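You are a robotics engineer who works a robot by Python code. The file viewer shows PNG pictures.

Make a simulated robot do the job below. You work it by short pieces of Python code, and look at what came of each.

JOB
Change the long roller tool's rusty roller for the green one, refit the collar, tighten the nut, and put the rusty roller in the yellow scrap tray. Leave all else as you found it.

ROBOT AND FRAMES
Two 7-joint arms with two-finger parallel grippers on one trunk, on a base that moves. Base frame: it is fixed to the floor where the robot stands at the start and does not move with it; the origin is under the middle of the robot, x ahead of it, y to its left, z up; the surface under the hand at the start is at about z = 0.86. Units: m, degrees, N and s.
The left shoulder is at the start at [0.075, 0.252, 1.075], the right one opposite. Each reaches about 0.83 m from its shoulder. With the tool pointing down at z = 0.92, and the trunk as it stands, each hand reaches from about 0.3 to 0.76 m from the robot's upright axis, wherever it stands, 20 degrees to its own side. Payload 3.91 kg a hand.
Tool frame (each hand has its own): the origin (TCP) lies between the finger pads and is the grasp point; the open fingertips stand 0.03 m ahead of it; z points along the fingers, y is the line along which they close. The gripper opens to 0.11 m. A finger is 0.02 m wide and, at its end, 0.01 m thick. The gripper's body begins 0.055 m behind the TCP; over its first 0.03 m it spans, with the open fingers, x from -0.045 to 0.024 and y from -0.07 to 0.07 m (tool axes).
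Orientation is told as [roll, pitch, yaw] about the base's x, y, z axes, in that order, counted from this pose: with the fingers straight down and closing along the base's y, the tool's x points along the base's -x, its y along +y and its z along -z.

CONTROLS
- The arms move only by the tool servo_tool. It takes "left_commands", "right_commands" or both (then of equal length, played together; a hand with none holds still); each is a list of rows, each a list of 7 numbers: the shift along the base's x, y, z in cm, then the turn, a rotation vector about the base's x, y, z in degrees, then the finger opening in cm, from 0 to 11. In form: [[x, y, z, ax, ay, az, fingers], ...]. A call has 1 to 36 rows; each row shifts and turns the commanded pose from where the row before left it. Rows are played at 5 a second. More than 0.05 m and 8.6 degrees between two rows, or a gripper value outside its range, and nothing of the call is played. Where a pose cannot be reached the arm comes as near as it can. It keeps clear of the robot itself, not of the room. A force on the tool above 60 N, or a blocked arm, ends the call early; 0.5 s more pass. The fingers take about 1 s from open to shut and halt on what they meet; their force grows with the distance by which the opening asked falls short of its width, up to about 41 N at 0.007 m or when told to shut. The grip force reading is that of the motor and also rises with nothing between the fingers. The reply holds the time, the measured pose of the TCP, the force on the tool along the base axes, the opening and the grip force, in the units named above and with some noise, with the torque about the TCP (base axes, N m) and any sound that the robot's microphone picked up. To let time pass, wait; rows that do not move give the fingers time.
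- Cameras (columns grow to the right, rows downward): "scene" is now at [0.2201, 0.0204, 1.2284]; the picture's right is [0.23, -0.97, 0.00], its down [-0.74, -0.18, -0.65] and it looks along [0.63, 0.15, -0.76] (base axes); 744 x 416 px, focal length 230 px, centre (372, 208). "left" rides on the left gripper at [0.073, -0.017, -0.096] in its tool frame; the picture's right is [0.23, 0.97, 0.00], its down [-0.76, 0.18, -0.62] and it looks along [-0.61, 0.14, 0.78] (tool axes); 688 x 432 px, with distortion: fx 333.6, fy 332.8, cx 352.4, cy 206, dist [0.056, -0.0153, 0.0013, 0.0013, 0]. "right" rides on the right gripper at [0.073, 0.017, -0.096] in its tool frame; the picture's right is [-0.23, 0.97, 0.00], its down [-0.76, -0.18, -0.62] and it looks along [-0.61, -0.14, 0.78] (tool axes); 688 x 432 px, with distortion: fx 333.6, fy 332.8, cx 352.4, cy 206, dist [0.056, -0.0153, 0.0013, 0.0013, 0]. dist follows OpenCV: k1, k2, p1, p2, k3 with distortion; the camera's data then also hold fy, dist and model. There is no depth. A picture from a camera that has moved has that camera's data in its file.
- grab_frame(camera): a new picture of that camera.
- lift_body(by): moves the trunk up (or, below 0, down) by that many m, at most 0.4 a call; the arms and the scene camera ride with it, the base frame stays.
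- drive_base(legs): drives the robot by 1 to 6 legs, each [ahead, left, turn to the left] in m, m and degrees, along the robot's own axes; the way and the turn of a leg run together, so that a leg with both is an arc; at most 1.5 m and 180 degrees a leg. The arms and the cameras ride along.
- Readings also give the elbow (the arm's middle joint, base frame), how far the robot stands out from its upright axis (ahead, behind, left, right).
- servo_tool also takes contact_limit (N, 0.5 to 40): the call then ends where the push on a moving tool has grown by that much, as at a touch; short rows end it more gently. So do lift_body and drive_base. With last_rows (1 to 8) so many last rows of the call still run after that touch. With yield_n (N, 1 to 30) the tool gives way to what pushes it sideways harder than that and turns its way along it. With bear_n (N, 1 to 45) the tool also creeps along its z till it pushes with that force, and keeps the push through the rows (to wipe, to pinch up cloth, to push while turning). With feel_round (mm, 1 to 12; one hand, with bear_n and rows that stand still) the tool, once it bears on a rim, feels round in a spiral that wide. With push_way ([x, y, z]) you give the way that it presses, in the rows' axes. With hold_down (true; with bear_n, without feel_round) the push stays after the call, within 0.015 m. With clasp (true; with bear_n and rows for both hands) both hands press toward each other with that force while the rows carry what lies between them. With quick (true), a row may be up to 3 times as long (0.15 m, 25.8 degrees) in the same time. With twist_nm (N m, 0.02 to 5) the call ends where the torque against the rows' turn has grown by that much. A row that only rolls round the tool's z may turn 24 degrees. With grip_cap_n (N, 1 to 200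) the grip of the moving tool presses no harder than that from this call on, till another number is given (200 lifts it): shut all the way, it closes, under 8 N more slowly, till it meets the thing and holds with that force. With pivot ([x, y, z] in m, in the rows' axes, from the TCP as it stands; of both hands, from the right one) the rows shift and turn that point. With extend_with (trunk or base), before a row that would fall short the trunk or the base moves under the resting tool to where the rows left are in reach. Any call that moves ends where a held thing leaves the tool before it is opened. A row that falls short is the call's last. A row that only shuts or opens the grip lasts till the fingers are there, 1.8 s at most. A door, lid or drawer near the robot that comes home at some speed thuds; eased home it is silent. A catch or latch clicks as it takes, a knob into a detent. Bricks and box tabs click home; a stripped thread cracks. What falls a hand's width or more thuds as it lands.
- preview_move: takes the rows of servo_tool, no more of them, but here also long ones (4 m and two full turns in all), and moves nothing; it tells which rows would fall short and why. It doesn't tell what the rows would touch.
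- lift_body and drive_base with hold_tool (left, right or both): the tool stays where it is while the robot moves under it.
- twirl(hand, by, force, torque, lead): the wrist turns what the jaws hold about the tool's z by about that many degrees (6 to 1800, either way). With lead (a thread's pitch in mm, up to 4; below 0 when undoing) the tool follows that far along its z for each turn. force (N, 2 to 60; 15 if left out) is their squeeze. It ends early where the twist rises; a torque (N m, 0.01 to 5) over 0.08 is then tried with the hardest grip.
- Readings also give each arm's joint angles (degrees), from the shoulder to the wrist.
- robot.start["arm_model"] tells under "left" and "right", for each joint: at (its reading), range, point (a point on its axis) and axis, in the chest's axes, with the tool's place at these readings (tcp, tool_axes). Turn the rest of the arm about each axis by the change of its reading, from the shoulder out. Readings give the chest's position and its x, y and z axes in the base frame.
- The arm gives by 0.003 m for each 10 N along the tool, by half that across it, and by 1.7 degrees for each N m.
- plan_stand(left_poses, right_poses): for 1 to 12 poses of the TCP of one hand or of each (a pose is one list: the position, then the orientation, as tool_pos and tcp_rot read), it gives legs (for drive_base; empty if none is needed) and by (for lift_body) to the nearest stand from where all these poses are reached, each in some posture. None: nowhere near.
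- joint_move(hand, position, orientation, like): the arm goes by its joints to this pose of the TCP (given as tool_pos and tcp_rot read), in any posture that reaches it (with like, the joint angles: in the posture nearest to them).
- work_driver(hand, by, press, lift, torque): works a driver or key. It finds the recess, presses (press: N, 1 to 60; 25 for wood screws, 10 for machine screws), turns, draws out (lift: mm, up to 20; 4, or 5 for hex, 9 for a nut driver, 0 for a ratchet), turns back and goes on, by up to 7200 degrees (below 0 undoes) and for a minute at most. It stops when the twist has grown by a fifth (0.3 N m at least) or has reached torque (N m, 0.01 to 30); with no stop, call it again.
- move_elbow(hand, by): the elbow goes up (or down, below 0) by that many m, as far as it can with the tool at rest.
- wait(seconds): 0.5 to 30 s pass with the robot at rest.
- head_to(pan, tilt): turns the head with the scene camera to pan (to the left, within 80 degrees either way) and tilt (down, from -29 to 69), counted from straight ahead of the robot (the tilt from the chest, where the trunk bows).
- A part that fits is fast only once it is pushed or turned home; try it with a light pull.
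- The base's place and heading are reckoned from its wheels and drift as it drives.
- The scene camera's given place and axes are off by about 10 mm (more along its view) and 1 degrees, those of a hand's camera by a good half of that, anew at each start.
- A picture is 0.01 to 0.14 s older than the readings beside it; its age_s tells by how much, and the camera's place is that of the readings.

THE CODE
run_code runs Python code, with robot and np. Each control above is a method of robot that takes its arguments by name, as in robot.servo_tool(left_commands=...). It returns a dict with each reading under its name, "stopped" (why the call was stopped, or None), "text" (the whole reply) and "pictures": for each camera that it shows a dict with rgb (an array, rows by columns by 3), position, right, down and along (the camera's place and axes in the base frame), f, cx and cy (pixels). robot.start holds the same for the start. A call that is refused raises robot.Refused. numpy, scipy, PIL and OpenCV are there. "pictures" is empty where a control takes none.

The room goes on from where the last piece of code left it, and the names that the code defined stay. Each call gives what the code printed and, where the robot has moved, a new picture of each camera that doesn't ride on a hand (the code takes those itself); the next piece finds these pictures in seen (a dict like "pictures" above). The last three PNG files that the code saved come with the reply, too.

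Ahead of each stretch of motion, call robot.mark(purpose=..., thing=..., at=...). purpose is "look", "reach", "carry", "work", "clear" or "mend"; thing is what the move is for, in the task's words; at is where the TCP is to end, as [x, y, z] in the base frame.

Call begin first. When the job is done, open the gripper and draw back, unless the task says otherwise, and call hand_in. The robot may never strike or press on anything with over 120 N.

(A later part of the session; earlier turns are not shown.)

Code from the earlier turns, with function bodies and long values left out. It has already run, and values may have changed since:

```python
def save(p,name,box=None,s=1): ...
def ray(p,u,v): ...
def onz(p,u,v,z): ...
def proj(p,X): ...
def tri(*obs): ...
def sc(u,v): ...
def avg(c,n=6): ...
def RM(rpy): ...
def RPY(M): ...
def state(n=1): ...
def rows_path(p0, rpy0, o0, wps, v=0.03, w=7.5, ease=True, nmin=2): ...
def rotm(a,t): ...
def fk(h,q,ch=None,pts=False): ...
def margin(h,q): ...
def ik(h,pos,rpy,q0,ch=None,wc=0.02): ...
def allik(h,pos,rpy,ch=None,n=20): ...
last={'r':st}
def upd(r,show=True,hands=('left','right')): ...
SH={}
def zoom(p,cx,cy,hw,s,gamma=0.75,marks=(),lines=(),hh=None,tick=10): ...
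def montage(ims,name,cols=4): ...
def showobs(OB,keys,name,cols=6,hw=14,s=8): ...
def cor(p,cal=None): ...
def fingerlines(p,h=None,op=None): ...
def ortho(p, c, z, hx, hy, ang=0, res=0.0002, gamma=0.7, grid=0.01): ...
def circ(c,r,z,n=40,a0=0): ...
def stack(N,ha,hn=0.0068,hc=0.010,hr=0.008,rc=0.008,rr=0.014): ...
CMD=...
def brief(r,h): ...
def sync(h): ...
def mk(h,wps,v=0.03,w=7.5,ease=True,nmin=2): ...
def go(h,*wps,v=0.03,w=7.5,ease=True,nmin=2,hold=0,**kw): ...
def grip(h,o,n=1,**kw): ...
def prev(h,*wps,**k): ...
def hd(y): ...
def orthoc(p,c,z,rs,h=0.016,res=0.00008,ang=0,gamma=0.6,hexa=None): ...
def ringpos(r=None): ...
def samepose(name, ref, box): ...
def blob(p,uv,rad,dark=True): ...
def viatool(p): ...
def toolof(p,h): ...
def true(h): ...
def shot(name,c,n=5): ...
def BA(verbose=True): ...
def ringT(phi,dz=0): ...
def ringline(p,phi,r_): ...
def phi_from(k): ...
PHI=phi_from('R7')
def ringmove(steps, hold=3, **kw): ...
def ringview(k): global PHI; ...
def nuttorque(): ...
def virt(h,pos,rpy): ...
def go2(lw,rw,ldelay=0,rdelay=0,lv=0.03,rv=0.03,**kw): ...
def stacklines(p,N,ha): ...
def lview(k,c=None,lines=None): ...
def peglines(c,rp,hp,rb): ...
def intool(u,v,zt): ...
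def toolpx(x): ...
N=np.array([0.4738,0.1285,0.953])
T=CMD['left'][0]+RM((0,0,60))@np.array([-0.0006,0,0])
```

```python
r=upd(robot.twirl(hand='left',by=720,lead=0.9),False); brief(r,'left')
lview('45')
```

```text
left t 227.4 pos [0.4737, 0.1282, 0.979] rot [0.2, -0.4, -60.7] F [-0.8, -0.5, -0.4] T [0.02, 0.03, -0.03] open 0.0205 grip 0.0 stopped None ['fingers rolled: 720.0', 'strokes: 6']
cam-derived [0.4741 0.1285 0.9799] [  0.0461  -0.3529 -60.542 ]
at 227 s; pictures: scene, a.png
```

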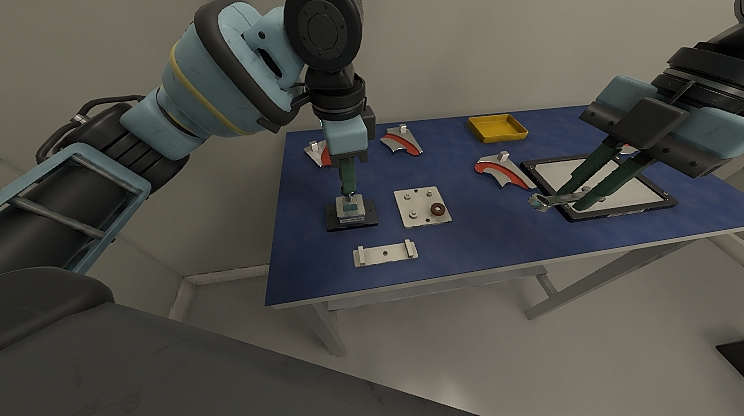

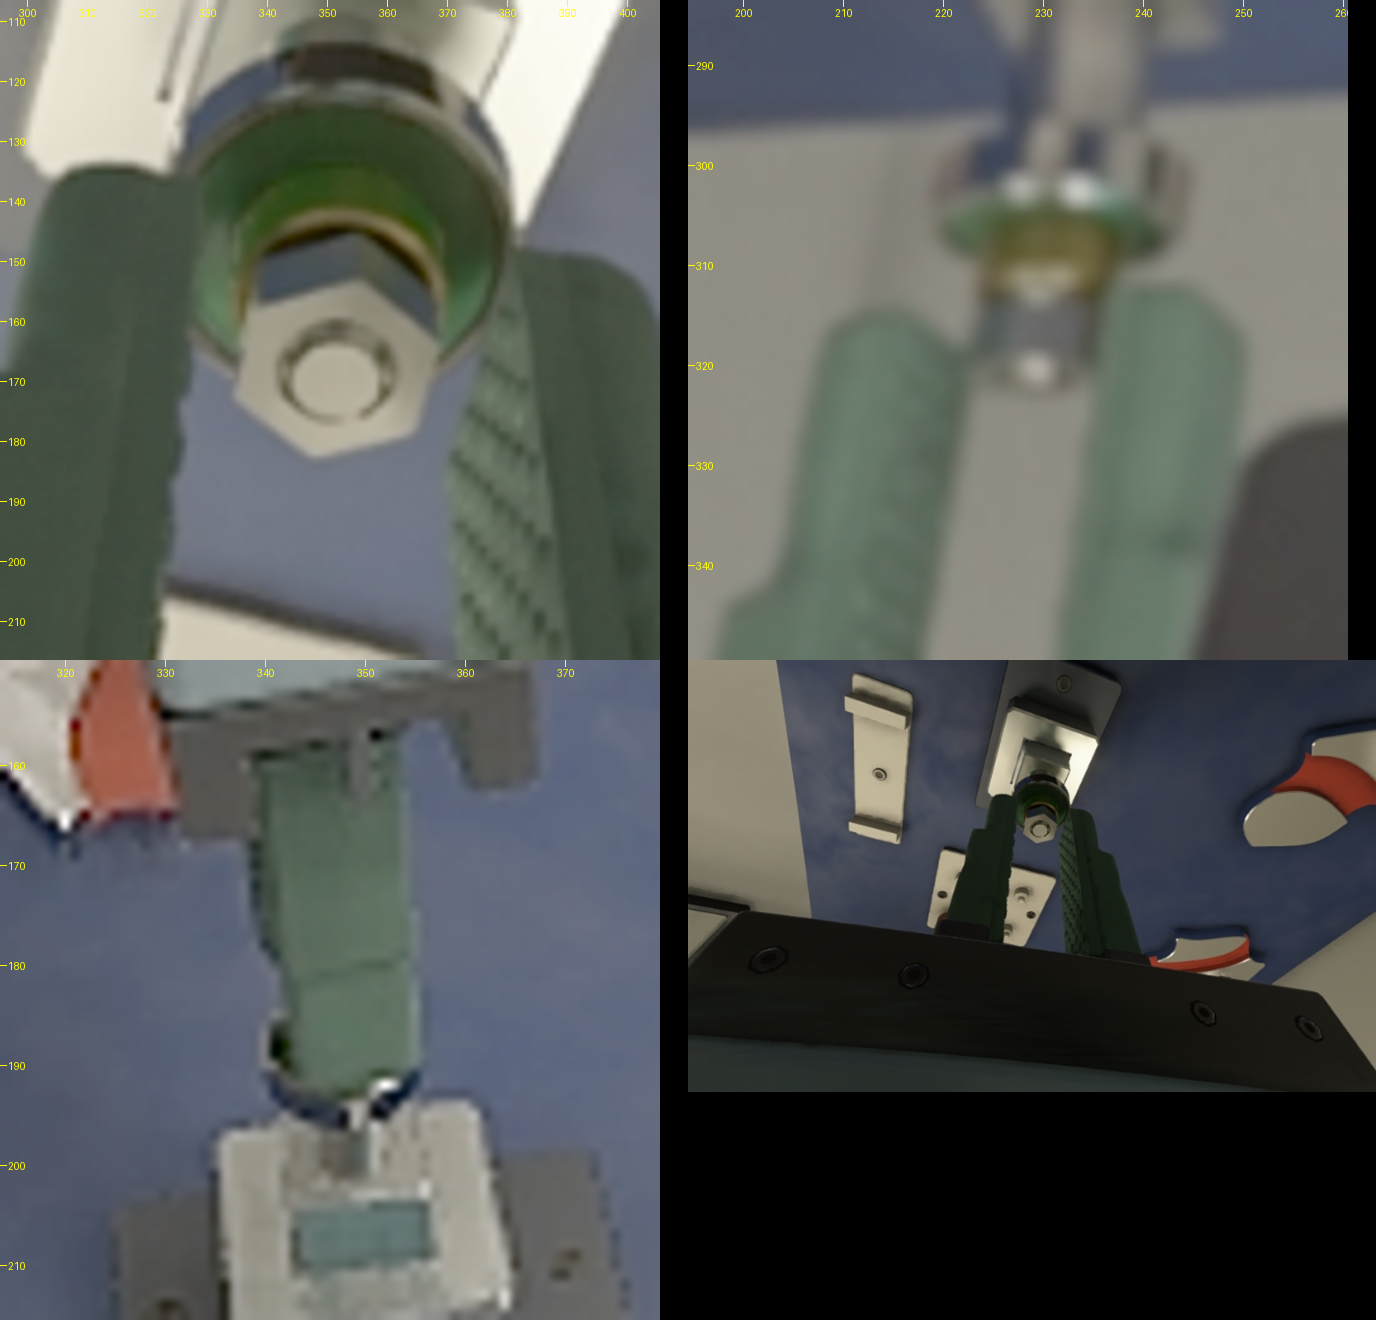

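```python
r=upd(robot.twirl(hand='left',by=1080,lead=1.1),False); brief(r,'left')
lview('46')
```

```text
left t 266.1 pos [0.4735, 0.1284, 0.9792] rot [-0.3, -0.3, -19.5] F [-0.3, 0.4, 0.7] T [0.02, 0.02, 0.06] open 0.0213 grip 0.0 stopped it turns too hard, or the strokes slip, at about 0.39 N m ['fingers rolled: 618.0', 'strokes: 8', 'stopped: it turns too hard, or the strokes slip, at about 0.39 N m']
cam-derived [0.473  0.1288 0.9793] [ -0.1691  -0.3101 -19.4386]
at 266 s; pictures: scene, a.png
```

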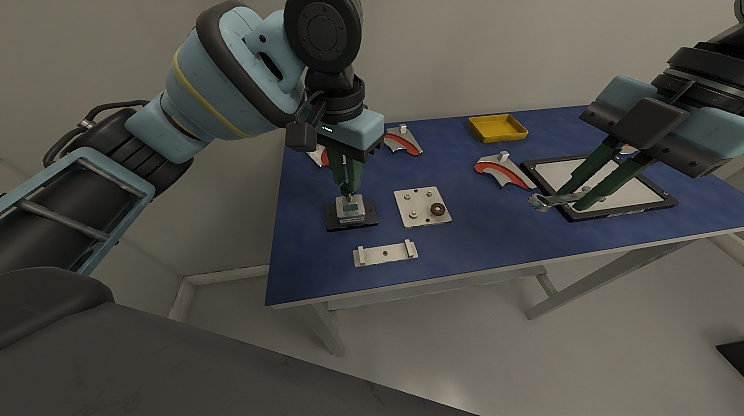

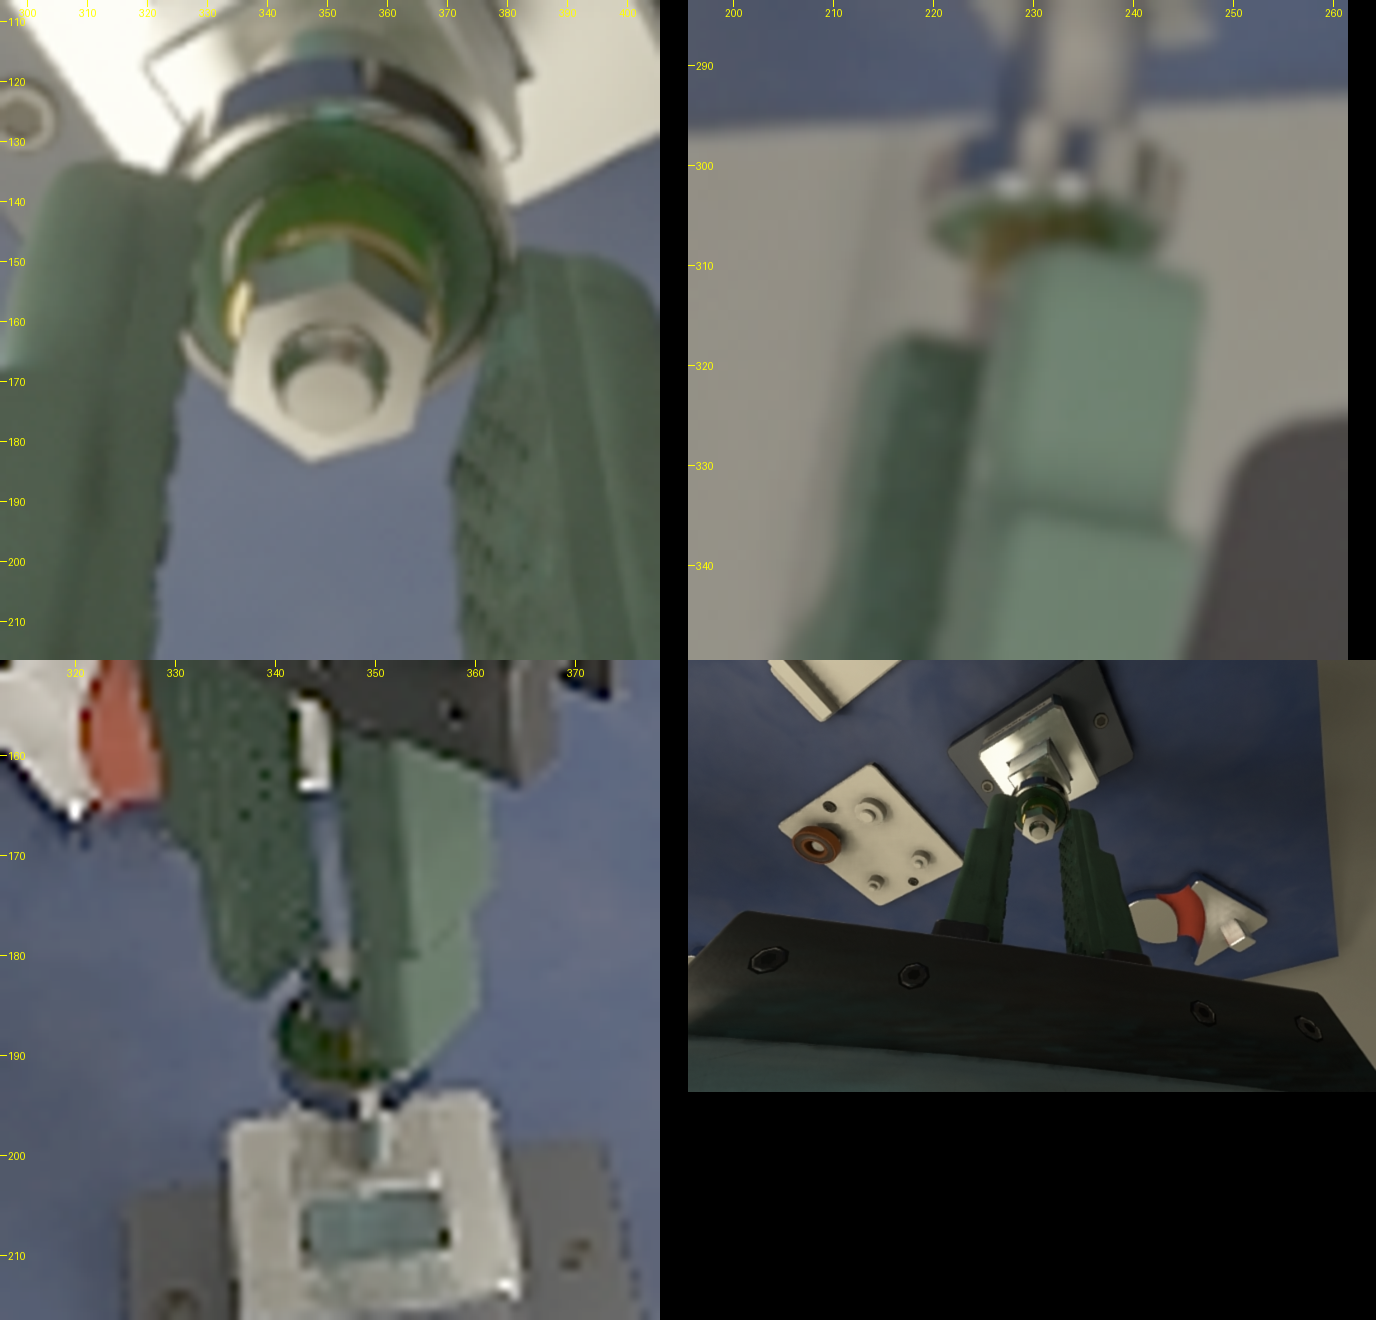

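```python
from scipy.ndimage import map_coordinates, gaussian_filter
from scipy.optimize import minimize
def fit_edge(p,shape,x0,scale,sig=0.6):
    g=[gaussian_filter(p['rgb'][:,:,i].astype(float),sig) for i in range(3)]
    def cost(x):
        a,b=shape(x*scale); 
        return -np.mean(np.sqrt(np.sqrt(sum((map_coordinates(c,a.T[::-1],order=3,prefilter=False)-map_coordinates(c,b.T[::-1],order=3,prefilter=False))**2 for c in g))+4))
    return minimize(cost,np.array(x0)/scale,method='Powell',bounds=[(v-1,v+1) for v in np.array(x0)/scale]).x*scale
def hexshape(zt):
    def f(x):
        out=[]
        for R_ in (0.0072,0.0078):
            c=np.array([[x[0]+R_*np.cos(np.radians(x[2]+60*i)),x[1]+R_*np.sin(np.radians(x[2]+60*i)),zt] for i in range(7)])
            out.append(toolpx(np.concatenate([np.linspace(c[i],c[i+1],12)[1:-1] for i in range(6)])))
        return out
    return f
ims=[]
for k,zt in [('L14',0.0274),('L46',0.0255)]:
    x=fit_edge(SH[k],hexshape(zt),[0,0,0],np.array([0.0007,0.0007,8])); c=toolpx([x[0],x[1],zt])[0]
    print(k,x,c,'corners at',(SH[k]['left_rpy'][2]-x[2])%60)
    ims.append(zoom(SH[k],*c,20,16,gamma=1.3,marks=[c],lines=[toolpx(circ(x,0.0032,zt-0.0034))]))
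montage(ims,'b.png',2)
```

```text
L14 [-0.0004  0.0003 -1.1268] [351.385  166.4248] corners at 17.92233385940355
L46 [-0.0005 -0.0001 -2.5427] [350.3137 168.8324] corners at 43.10412333653166
at 266 s; pictures: b.png
```

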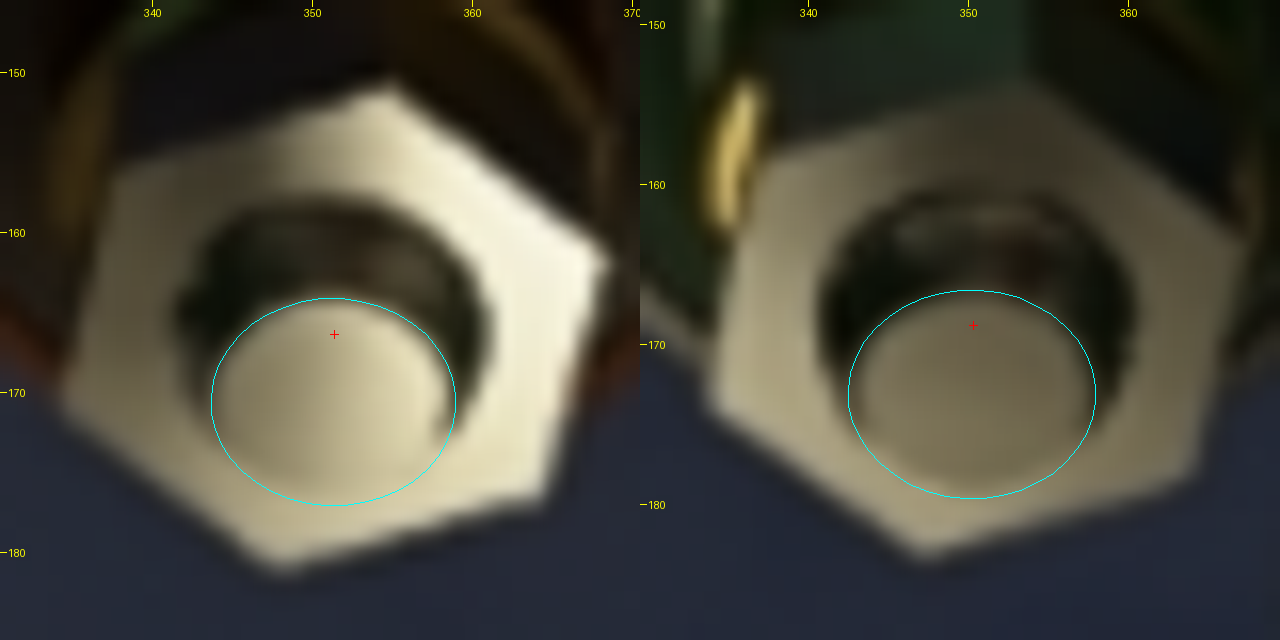

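```python
A=np.array([SH[k]['right_pos'] for k in SH if k[0]=='R' and k[1:].isdigit() and int(k[1:])>=14]); print(A.mean(0),A.std(0),A[-5:].mean(0),last['r']['right_tool_pos'],last['r']['right_tcp_rot'])
CMD['right'][0]=(A.mean(0)+A[-5:].mean(0))/2
CMD['left']=[np.array([0.4735,0.1285,0.9785]),np.array([-0.2,-0.3,-19.5]),0.0213]
RC=np.array([0.4738,0.1278,0]); T=RC-0.0838*hd(103); T[2]=0.9845
robot.mark(purpose='carry',thing='spanner onto nut',at=[float(T[0]),float(T[1]),0.975])
lw=[([0.4735,0.1285,1.01],(0,0,-22),0.04),([0.465,0.215,1.035],-65,0.11)]
rw=[([T[0],T[1]-0.03,1.01],(0,2,105),0),([T[0],T[1],0.998],(0,3.8,103),0),(T,(0,3.8,103),0)]
prev('left',*lw);prev('right',*rw)
go2(lw,rw,rdelay=3,lv=0.02,rv=0.02)
shot('L47','left',8);shot('S47','scene',8);shot('R47','right',4)
save(SH['L47'],'l.png',s=2)
print(true('right'),T,phi_from('R47'))
```

```text
[ 0.4687 -0.1895  1.0294] [0.0001 0.0001 0.0003] [ 0.4686 -0.1895  1.0295] [0.4687, -0.1895, 1.028] [0.0, -15.0, 127.0]
9 every row is in reach
11 right hand would fall short: row 10, 11 (row 10: the arm would meet the other arm; short by 0.004 m and 0.0 degrees; the last pose is in reach with the trunk moved by 0.1 m; with extend_with the robot looks for a place from which the rows are in reach)
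left t 270.1 pos [0.4645, 0.2157, 1.0355] rot [0.0, -0.1, -64.8] F [0.8, 0.0, -0.2] T [0.0, -0.02, 0.0] open 0.1101 grip 0.1 stopped None ["left joints allow a turn about the tool's z of: [170.0, -170.0]", "right joints allow a turn about the tool's z of: [210.0, -140.0]"]
right t 270.1 pos [0.4941, 0.0455, 0.9823] rot [0.1, 3.9, 103.1] F [0.4, -0.6, -0.8] T [-0.01, 0.02, 0.0] open 0.0132 grip 41.2 stopped None ["left joints allow a turn about the tool's z of: [170.0, -170.0]", "right joints allow a turn about the tool's z of: [210.0, -140.0]"]
ring/label shift px [(1.3, 8.7, 0.89), (-0.3, -2.3, 0.95)] phi 3.782608695652174
(array([0.4947, 0.0456, 0.9826]), array([ -0.0333,   3.6796, 103.0822])) [0.4927 0.0461 0.9845] 3.782608695652174
at 270 s; pictures: scene, l.png
```

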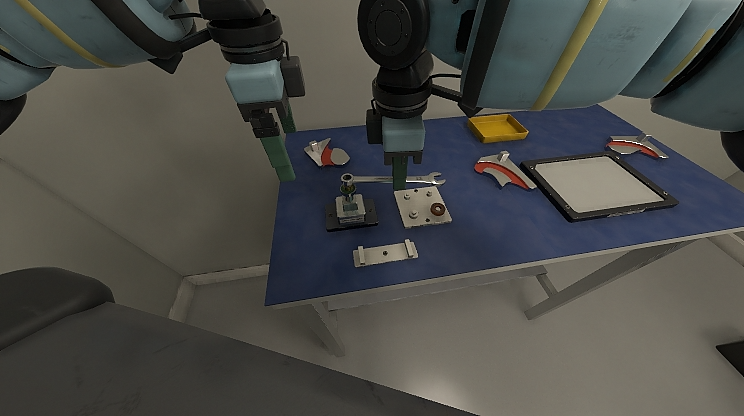

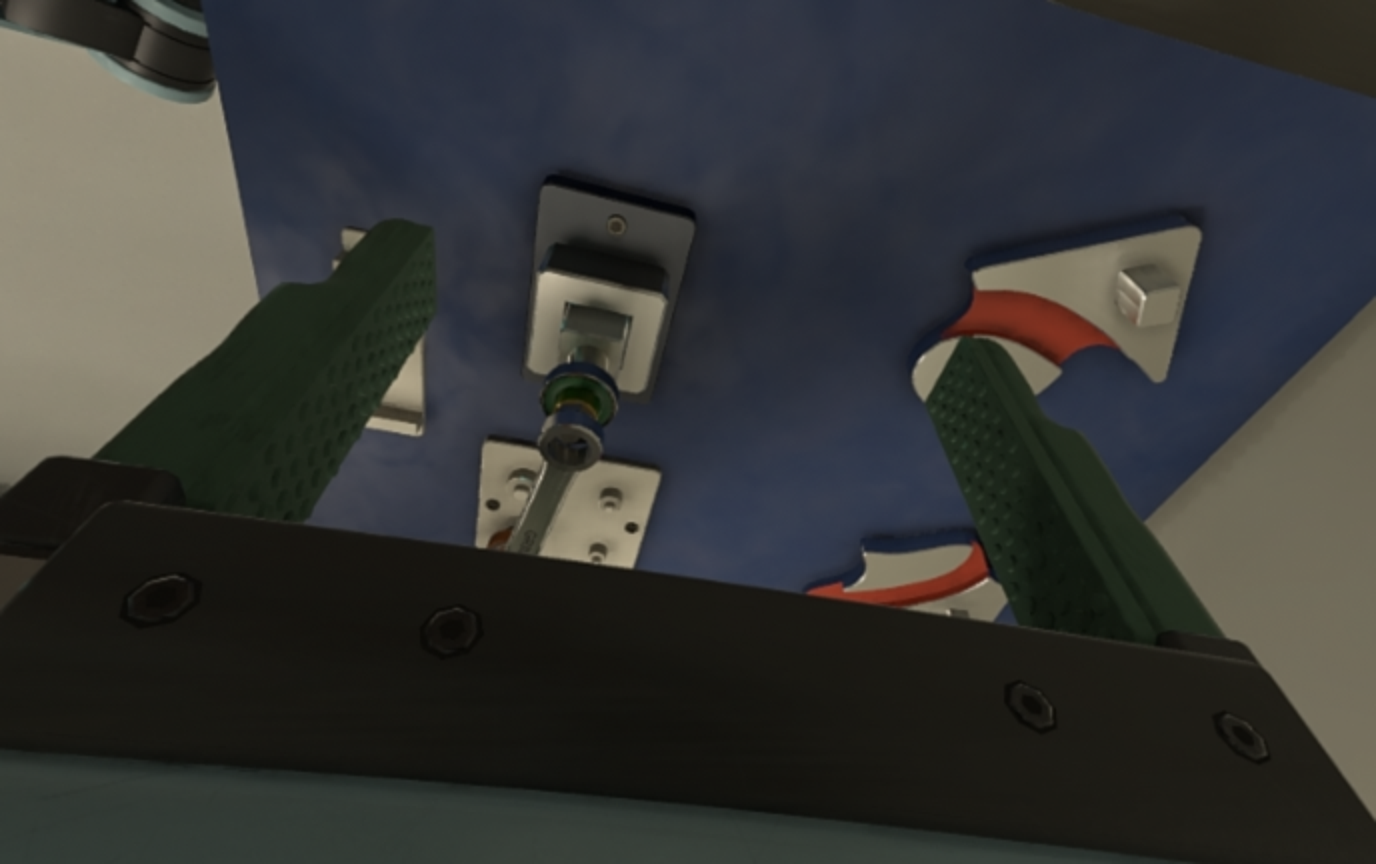

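```python
N=np.array([0.4738,0.1281,0.9531])
def ringview2(k,take=True):
    global PHI
    if take: shot('L'+k,'left',8);shot('S'+k,'scene',8);shot('R'+k,'right',4)
    samepose('L'+k,'L1',(255,80,355,150));samepose('S'+k,'S0',(315,205,385,235))
    PHI=phi_from('R'+k); p=SH['R'+k]; M=RM(p['right_rpy'])
    print('cam-derived',p['right_pos'],p['right_rpy'],'ring bottom-N',((p['right_pos']+M@ringT(PHI,0.008)-N)*1000).round(1))
    z=(p['right_pos']+M@ringT(PHI))[2]
    montage([orthoc(SH[s_+k],N,z,[0.0104,0.0069],res=0.00007) for s_ in ['L','S']]+[zoom(SH['L'+k],287,200,38,6,gamma=0.55)]+[orthoc(SH[s_+k],N,N[2]-0.0145,[0.0138,0.0122],res=0.00007) for s_ in ['L','S']]+[zoom(p,375,305,38,6,gamma=0.55)],'a.png',3)
ringview2('47',False)
montage([zoom(SH[k],375,305,38,6,gamma=0.55) for k in ['R7','R9','R11']],'b.png',3)
```

```text
L47 shift [ 0.8333 -0.6839] 0.8671290177514042
S47 shift [0.1596 0.4129] 0.9615314185934648
ring/label shift px [(1.3, 8.7, 0.89), (-0.3, -2.3, 0.95)] phi 3.782608695652174
cam-derived [0.4947 0.0456 0.9826] [ -0.0333   3.6796 103.0822] ring bottom-N [ 2.7 -1.5  1.9]
at 270 s; pictures: a.png, b.png
```

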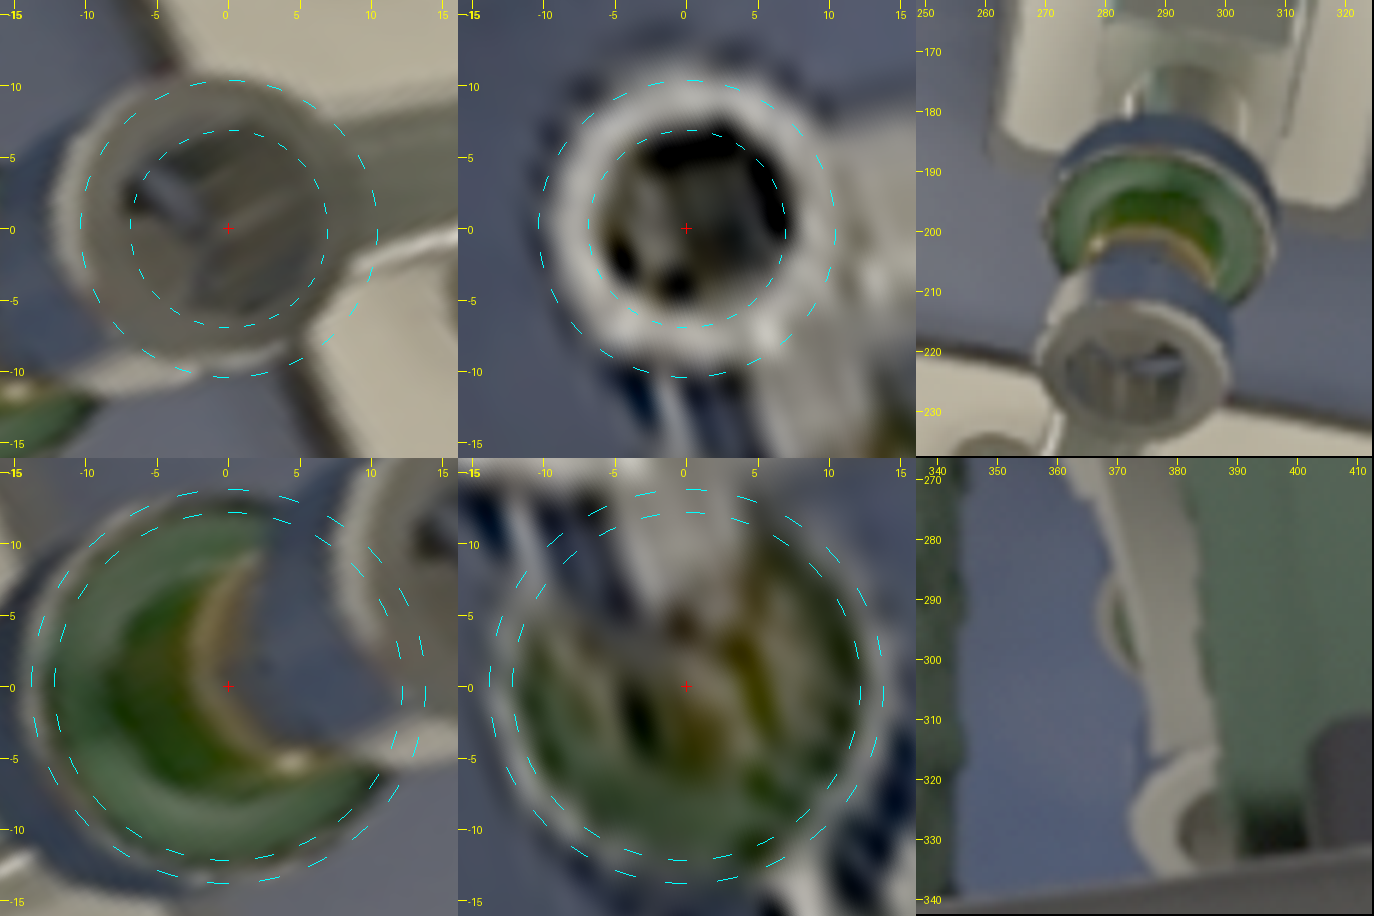

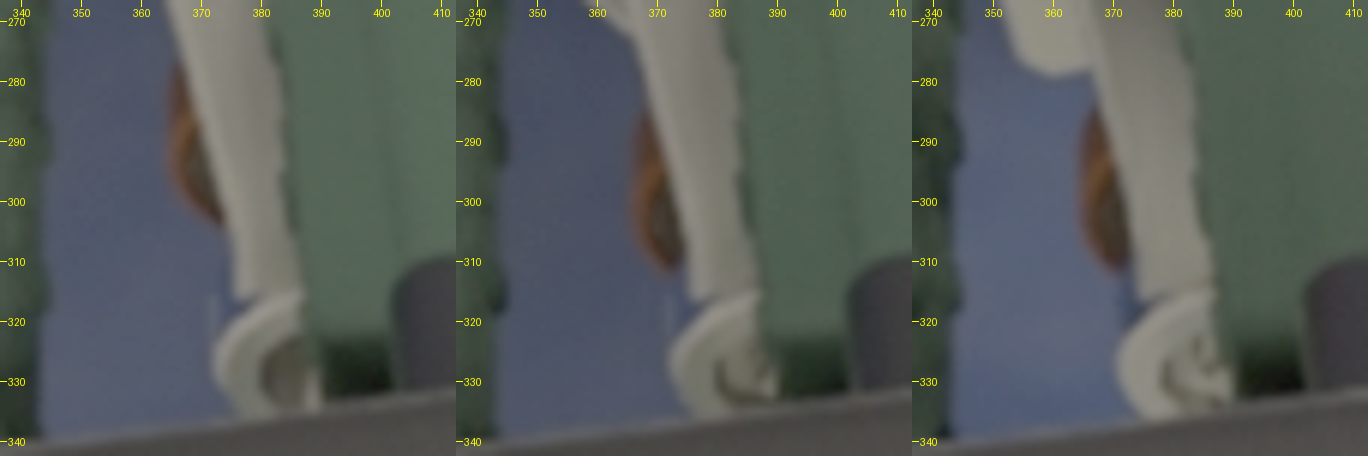

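```python
robot.mark(purpose='work',thing='spanner onto nut',at=[0.493,0.0457,0.975])
r=ringmove([(-0.8,0,0,0,0),(-0.5,0,-0.3,0,0),(0,0,-0.8,0,0),(0,0,-1,0,0),(0,0,-1,0,0)],hold=2)
ringview2('48')
```

```text
right t 271.6 pos [0.4925, 0.047, 0.9799] rot [0.1, 3.8, 103.0] F [0.6, -0.5, 0.7] T [0.04, 0.0, -0.01] open 0.0132 grip 41.3 stopped None ["right joints allow a turn about the tool's z of: [210.0, -140.0]"]
L48 shift [ 0.901  -0.4957] 0.8728562394653724
S48 shift [0.1577 0.4207] 0.9625872677549219
ring/label shift px [(1.5, 8.7, 0.9), (-0.3, -2.3, 0.95)] phi 3.782608695652174
cam-derived [0.4906 0.048  0.9817] [  0.0813   3.688  103.0583] ring bottom-N [-1.4  0.8  1. ]
at 272 s; pictures: scene, a.png
```

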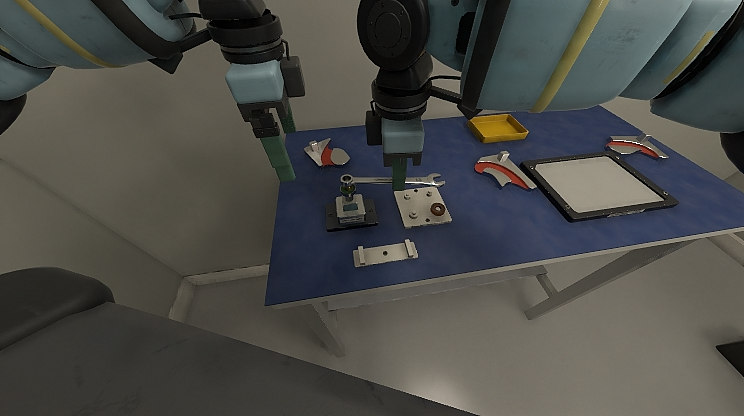

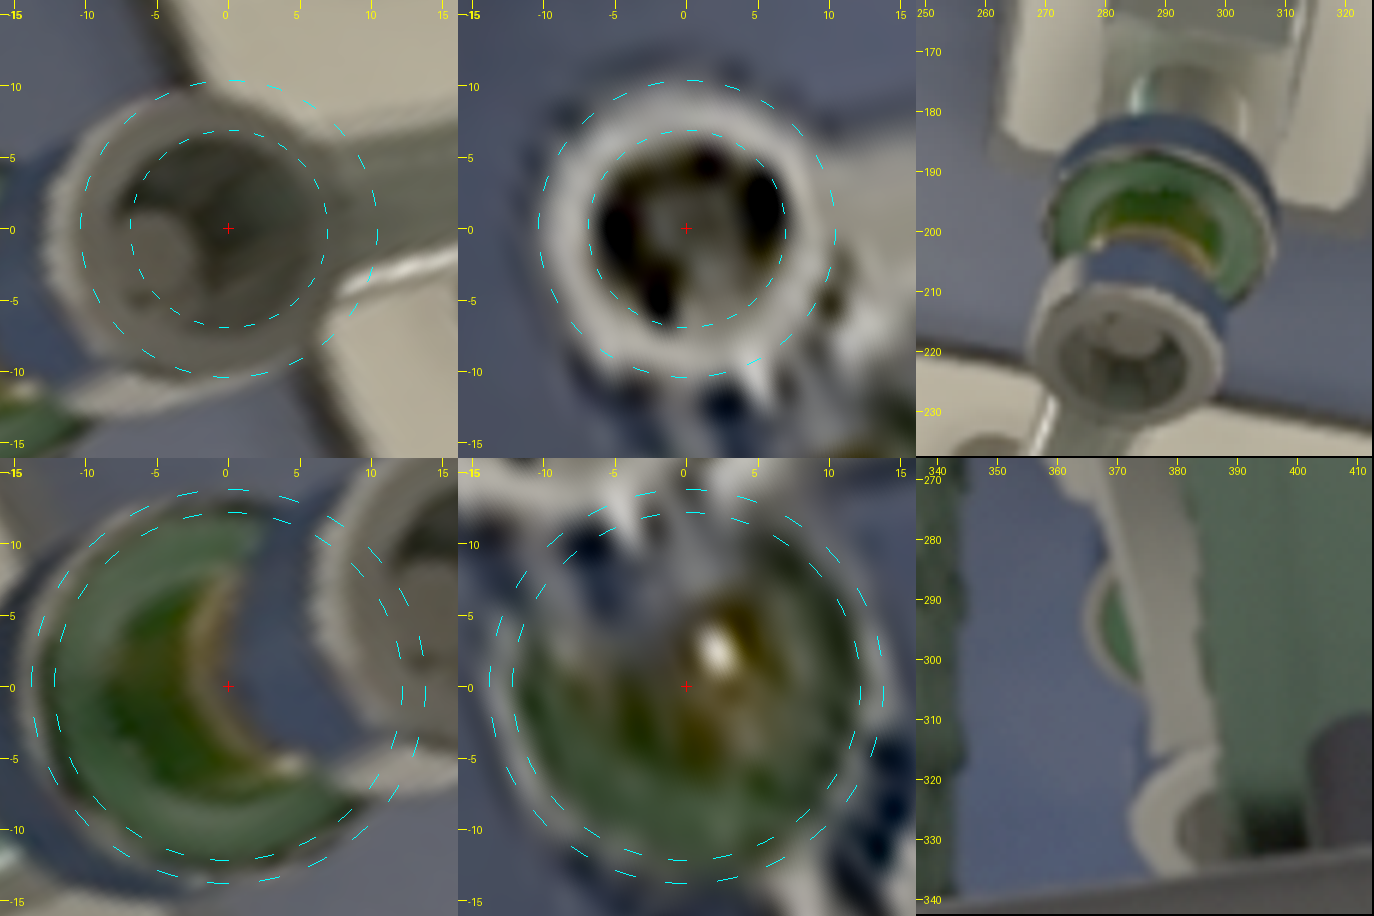

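```python
r=ringmove([(0,-0.4,0,0,0),(0,-0.3,-0.3,0,0),(0,0,-0.5,0,0),(0,0,-0.5,0,0)],hold=2)
ringview2('49')
```

```text
right t 272.9 pos [0.4916, 0.0452, 0.9808] rot [0.1, 3.8, 103.1] F [0.5, 0.7, -1.7] T [0.03, 0.0, -0.03] open 0.0132 grip 41.3 stopped None ["right joints allow a turn about the tool's z of: [210.0, -140.0]"]
L49 shift [ 0.8479 -0.4664] 0.864382215586164
S49 shift [0.1612 0.4404] 0.9588463069182971
ring/label shift px [(1.5, 8.7, 0.9), (-0.3, -2.3, 0.95)] phi 3.782608695652174
cam-derived [0.4935 0.0453 0.9789] [  0.0039   3.7184 102.979 ] ring bottom-N [ 1.6 -1.8 -1.9]
at 273 s; pictures: scene, a.png
```

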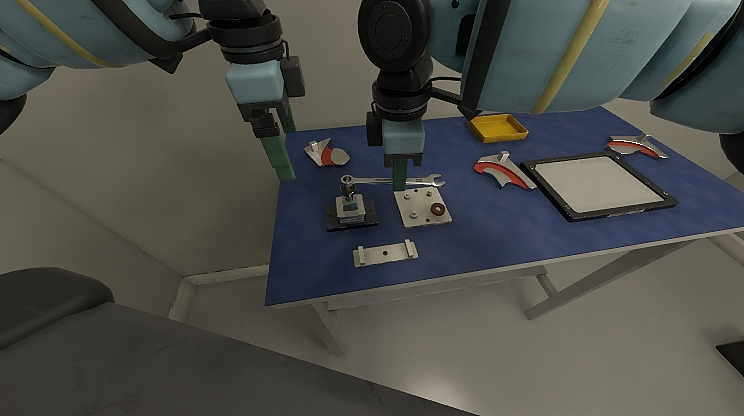

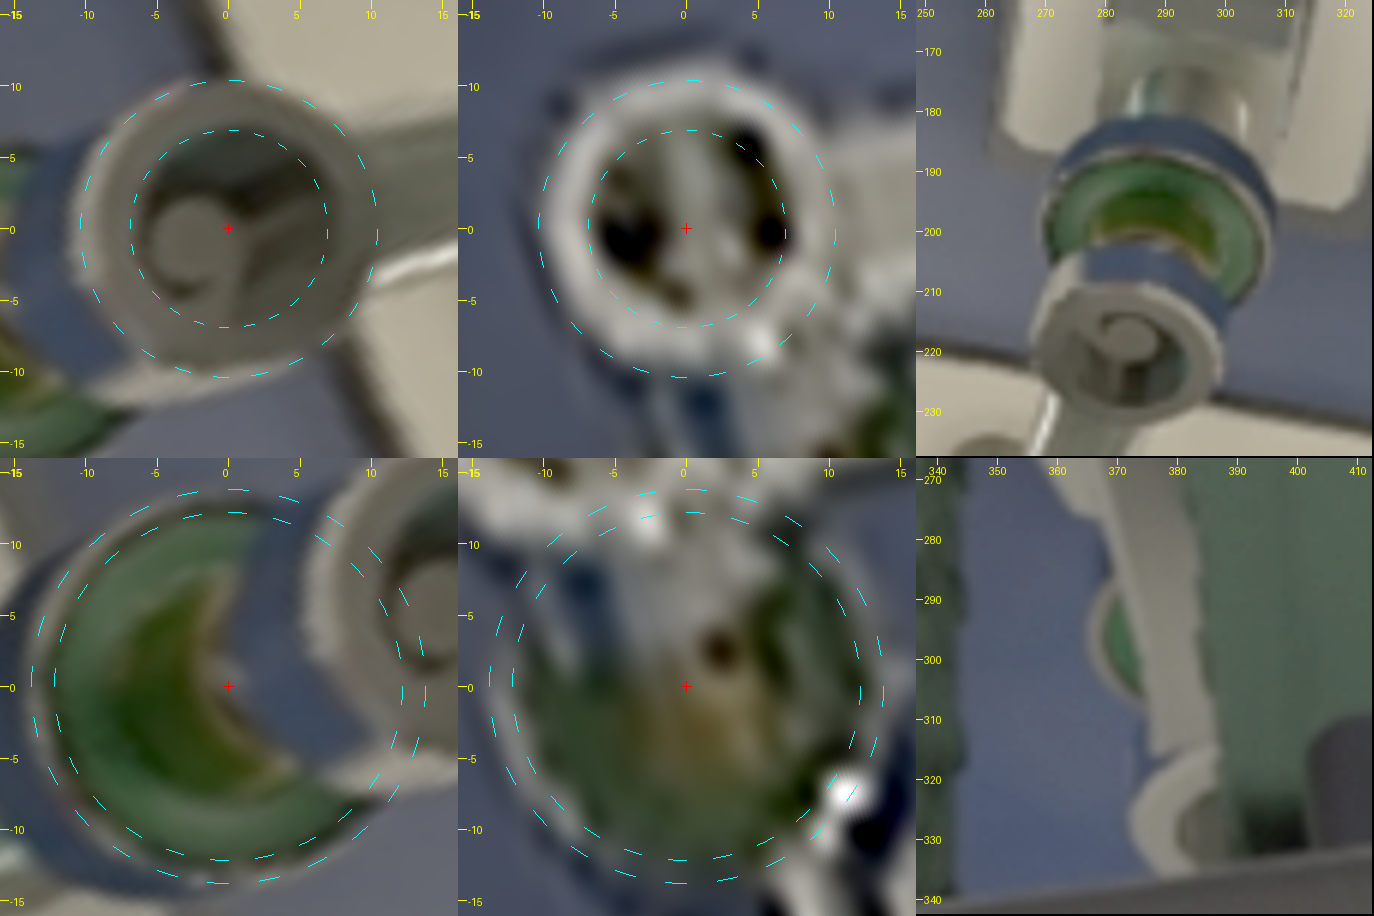

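```python
r=ringmove([(0,0,-0.95,0,0)]*5,hold=2)
ringview2('50')
```

```text
right t 274.4 pos [0.4907, 0.0461, 0.9746] rot [-0.1, 3.6, 102.9] F [0.7, 0.4, 1.3] T [0.09, -0.02, -0.08] open 0.0132 grip 41.0 stopped None ["right joints allow a turn about the tool's z of: [210.0, -140.0]"]
L50 shift [ 0.8842 -0.5791] 0.871479417804171
S50 shift [0.1336 0.3548] 0.9609615522631986
ring/label shift px [(1.5, 8.7, 0.87), (-0.3, -2.3, 0.95)] phi 3.782608695652174
cam-derived [0.4917 0.0462 0.9741] [ -0.1476   3.6455 102.9516] ring bottom-N [-0.  -0.8 -6.6]
at 274 s; pictures: scene, a.png
```

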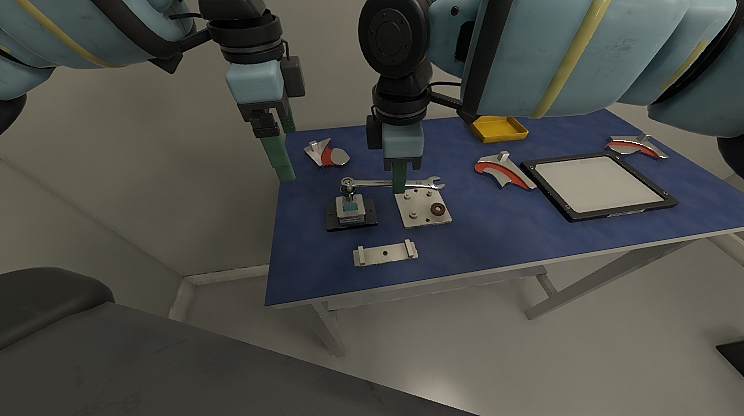

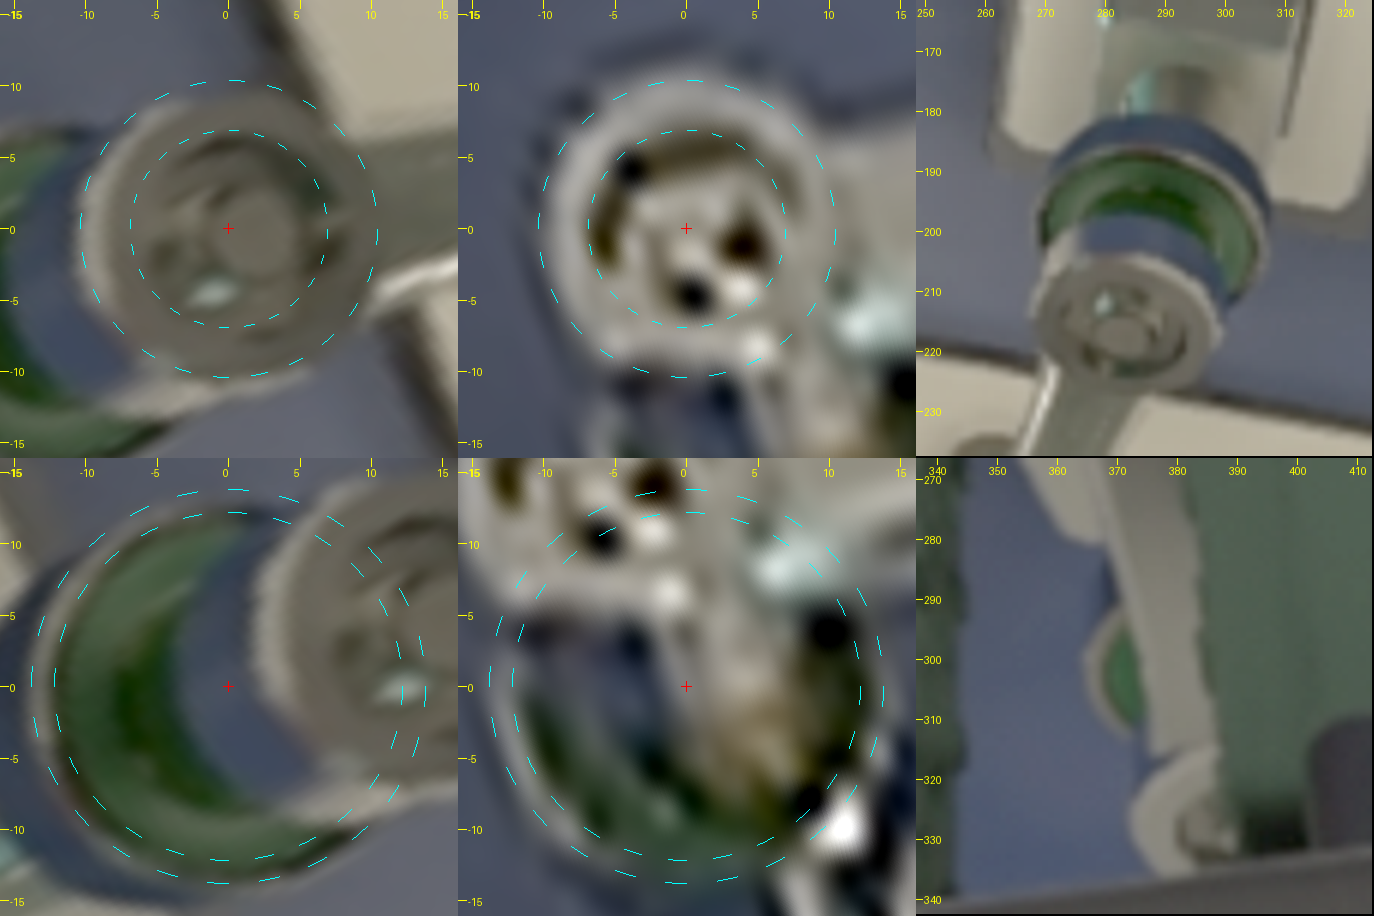

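```python
T=N-0.084*hd(78); robot.mark(purpose='work',thing='nut (tighten with spanner)',at=[float(T[0]),float(T[1]),0.975])
r=ringmove([(0.2,0,0.3,-1.5,0)]+[(0,0,0,-2,0)]*8,hold=0,twist_nm=1.5); nuttorque()
ringview2('51')
```

```text
right t 276.5 pos [0.4685, 0.044, 0.9751] rot [-0.3, 3.6, 86.3] F [2.1, 2.4, -3.4] T [-0.03, -0.1, 0.29] open 0.0132 grip 40.6 stopped None ["right joints allow a turn about the tool's z of: [190.0, -170.0]"]
torque about nut 0.45
L51 shift [ 0.453  -0.7515] 0.9166804868014988
S51 shift [0.1703 0.462 ] 0.9645591238180328
ring/label shift px [(2.8, 9.3, 0.9), (-1.0, -2.3, 0.97)] phi 4.043478260869565
cam-derived [0.4693 0.0448 0.9759] [-0.3851  3.6102 86.2697] ring bottom-N [ 1.6 -0.5 -4.3]
at 277 s; pictures: scene, a.png
```

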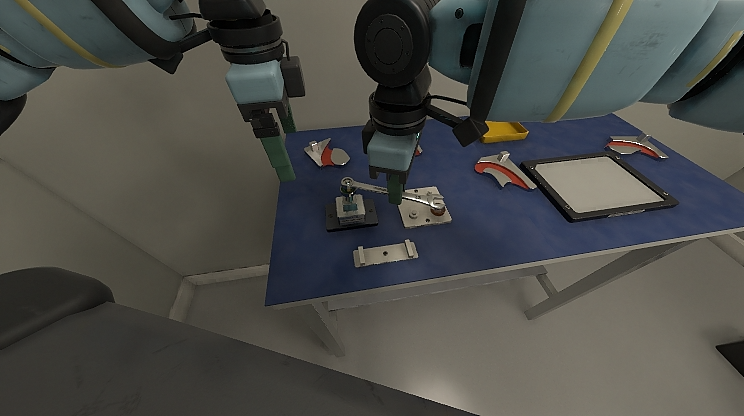

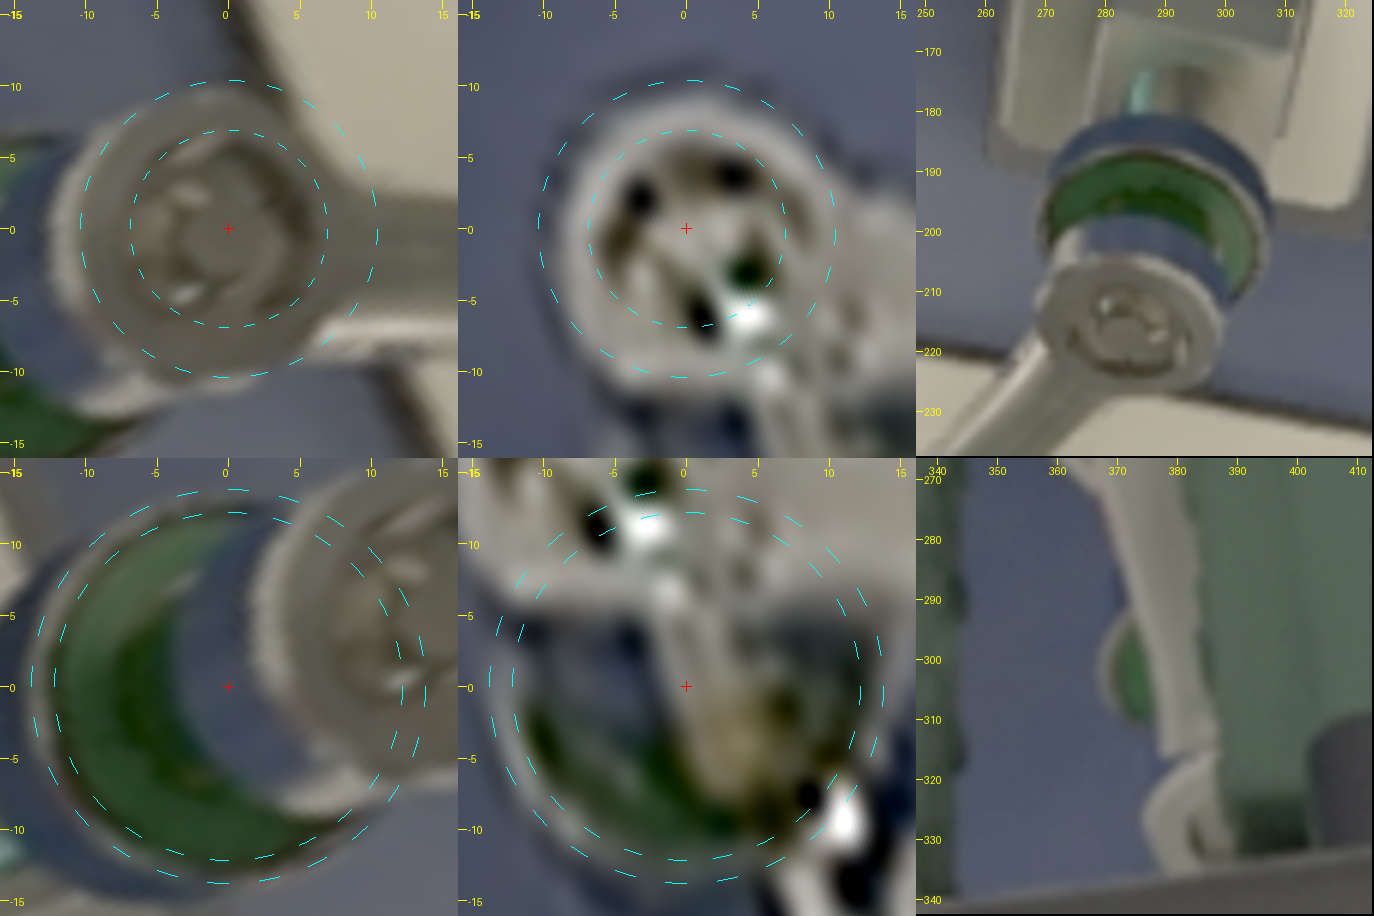

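```python
r=ringmove([(-0.1,0.1,-0.15,-2,0)]*5,hold=0,twist_nm=1.5); nuttorque()
ringview2('52')
print(r['right_joint angles'])
montage([zoom(SH[k],285,205,30,7,gamma=0.9) for k in ['L50','L51','L52']],'b.png',3)
```

```text
right t 278.0 pos [0.4541, 0.0466, 0.9739] rot [-0.5, 3.6, 76.1] F [3.6, -0.4, -0.5] T [0.05, -0.17, 0.35] open 0.0132 grip 40.7 stopped None ["right joints allow a turn about the tool's z of: [180.0, -180.0]"]
torque about nut 0.65
L52 shift [ 0.465  -0.9823] 0.9567630908777806
S52 shift [0.1061 0.5089] 0.9758236632952803
ring/label shift px [(3.5, 9.0, 0.89), (-1.3, -2.5, 0.94)] phi 3.91304347826087
cam-derived [0.4538 0.0462 0.9746] [-0.4294  3.617  76.0624] ring bottom-N [ 0.7 -1.5 -5.8]
[139.7, 3.8, -96.1, 89.1, 108.5, -89.3, 7.5]
at 278 s; pictures: scene, a.png, b.png
```

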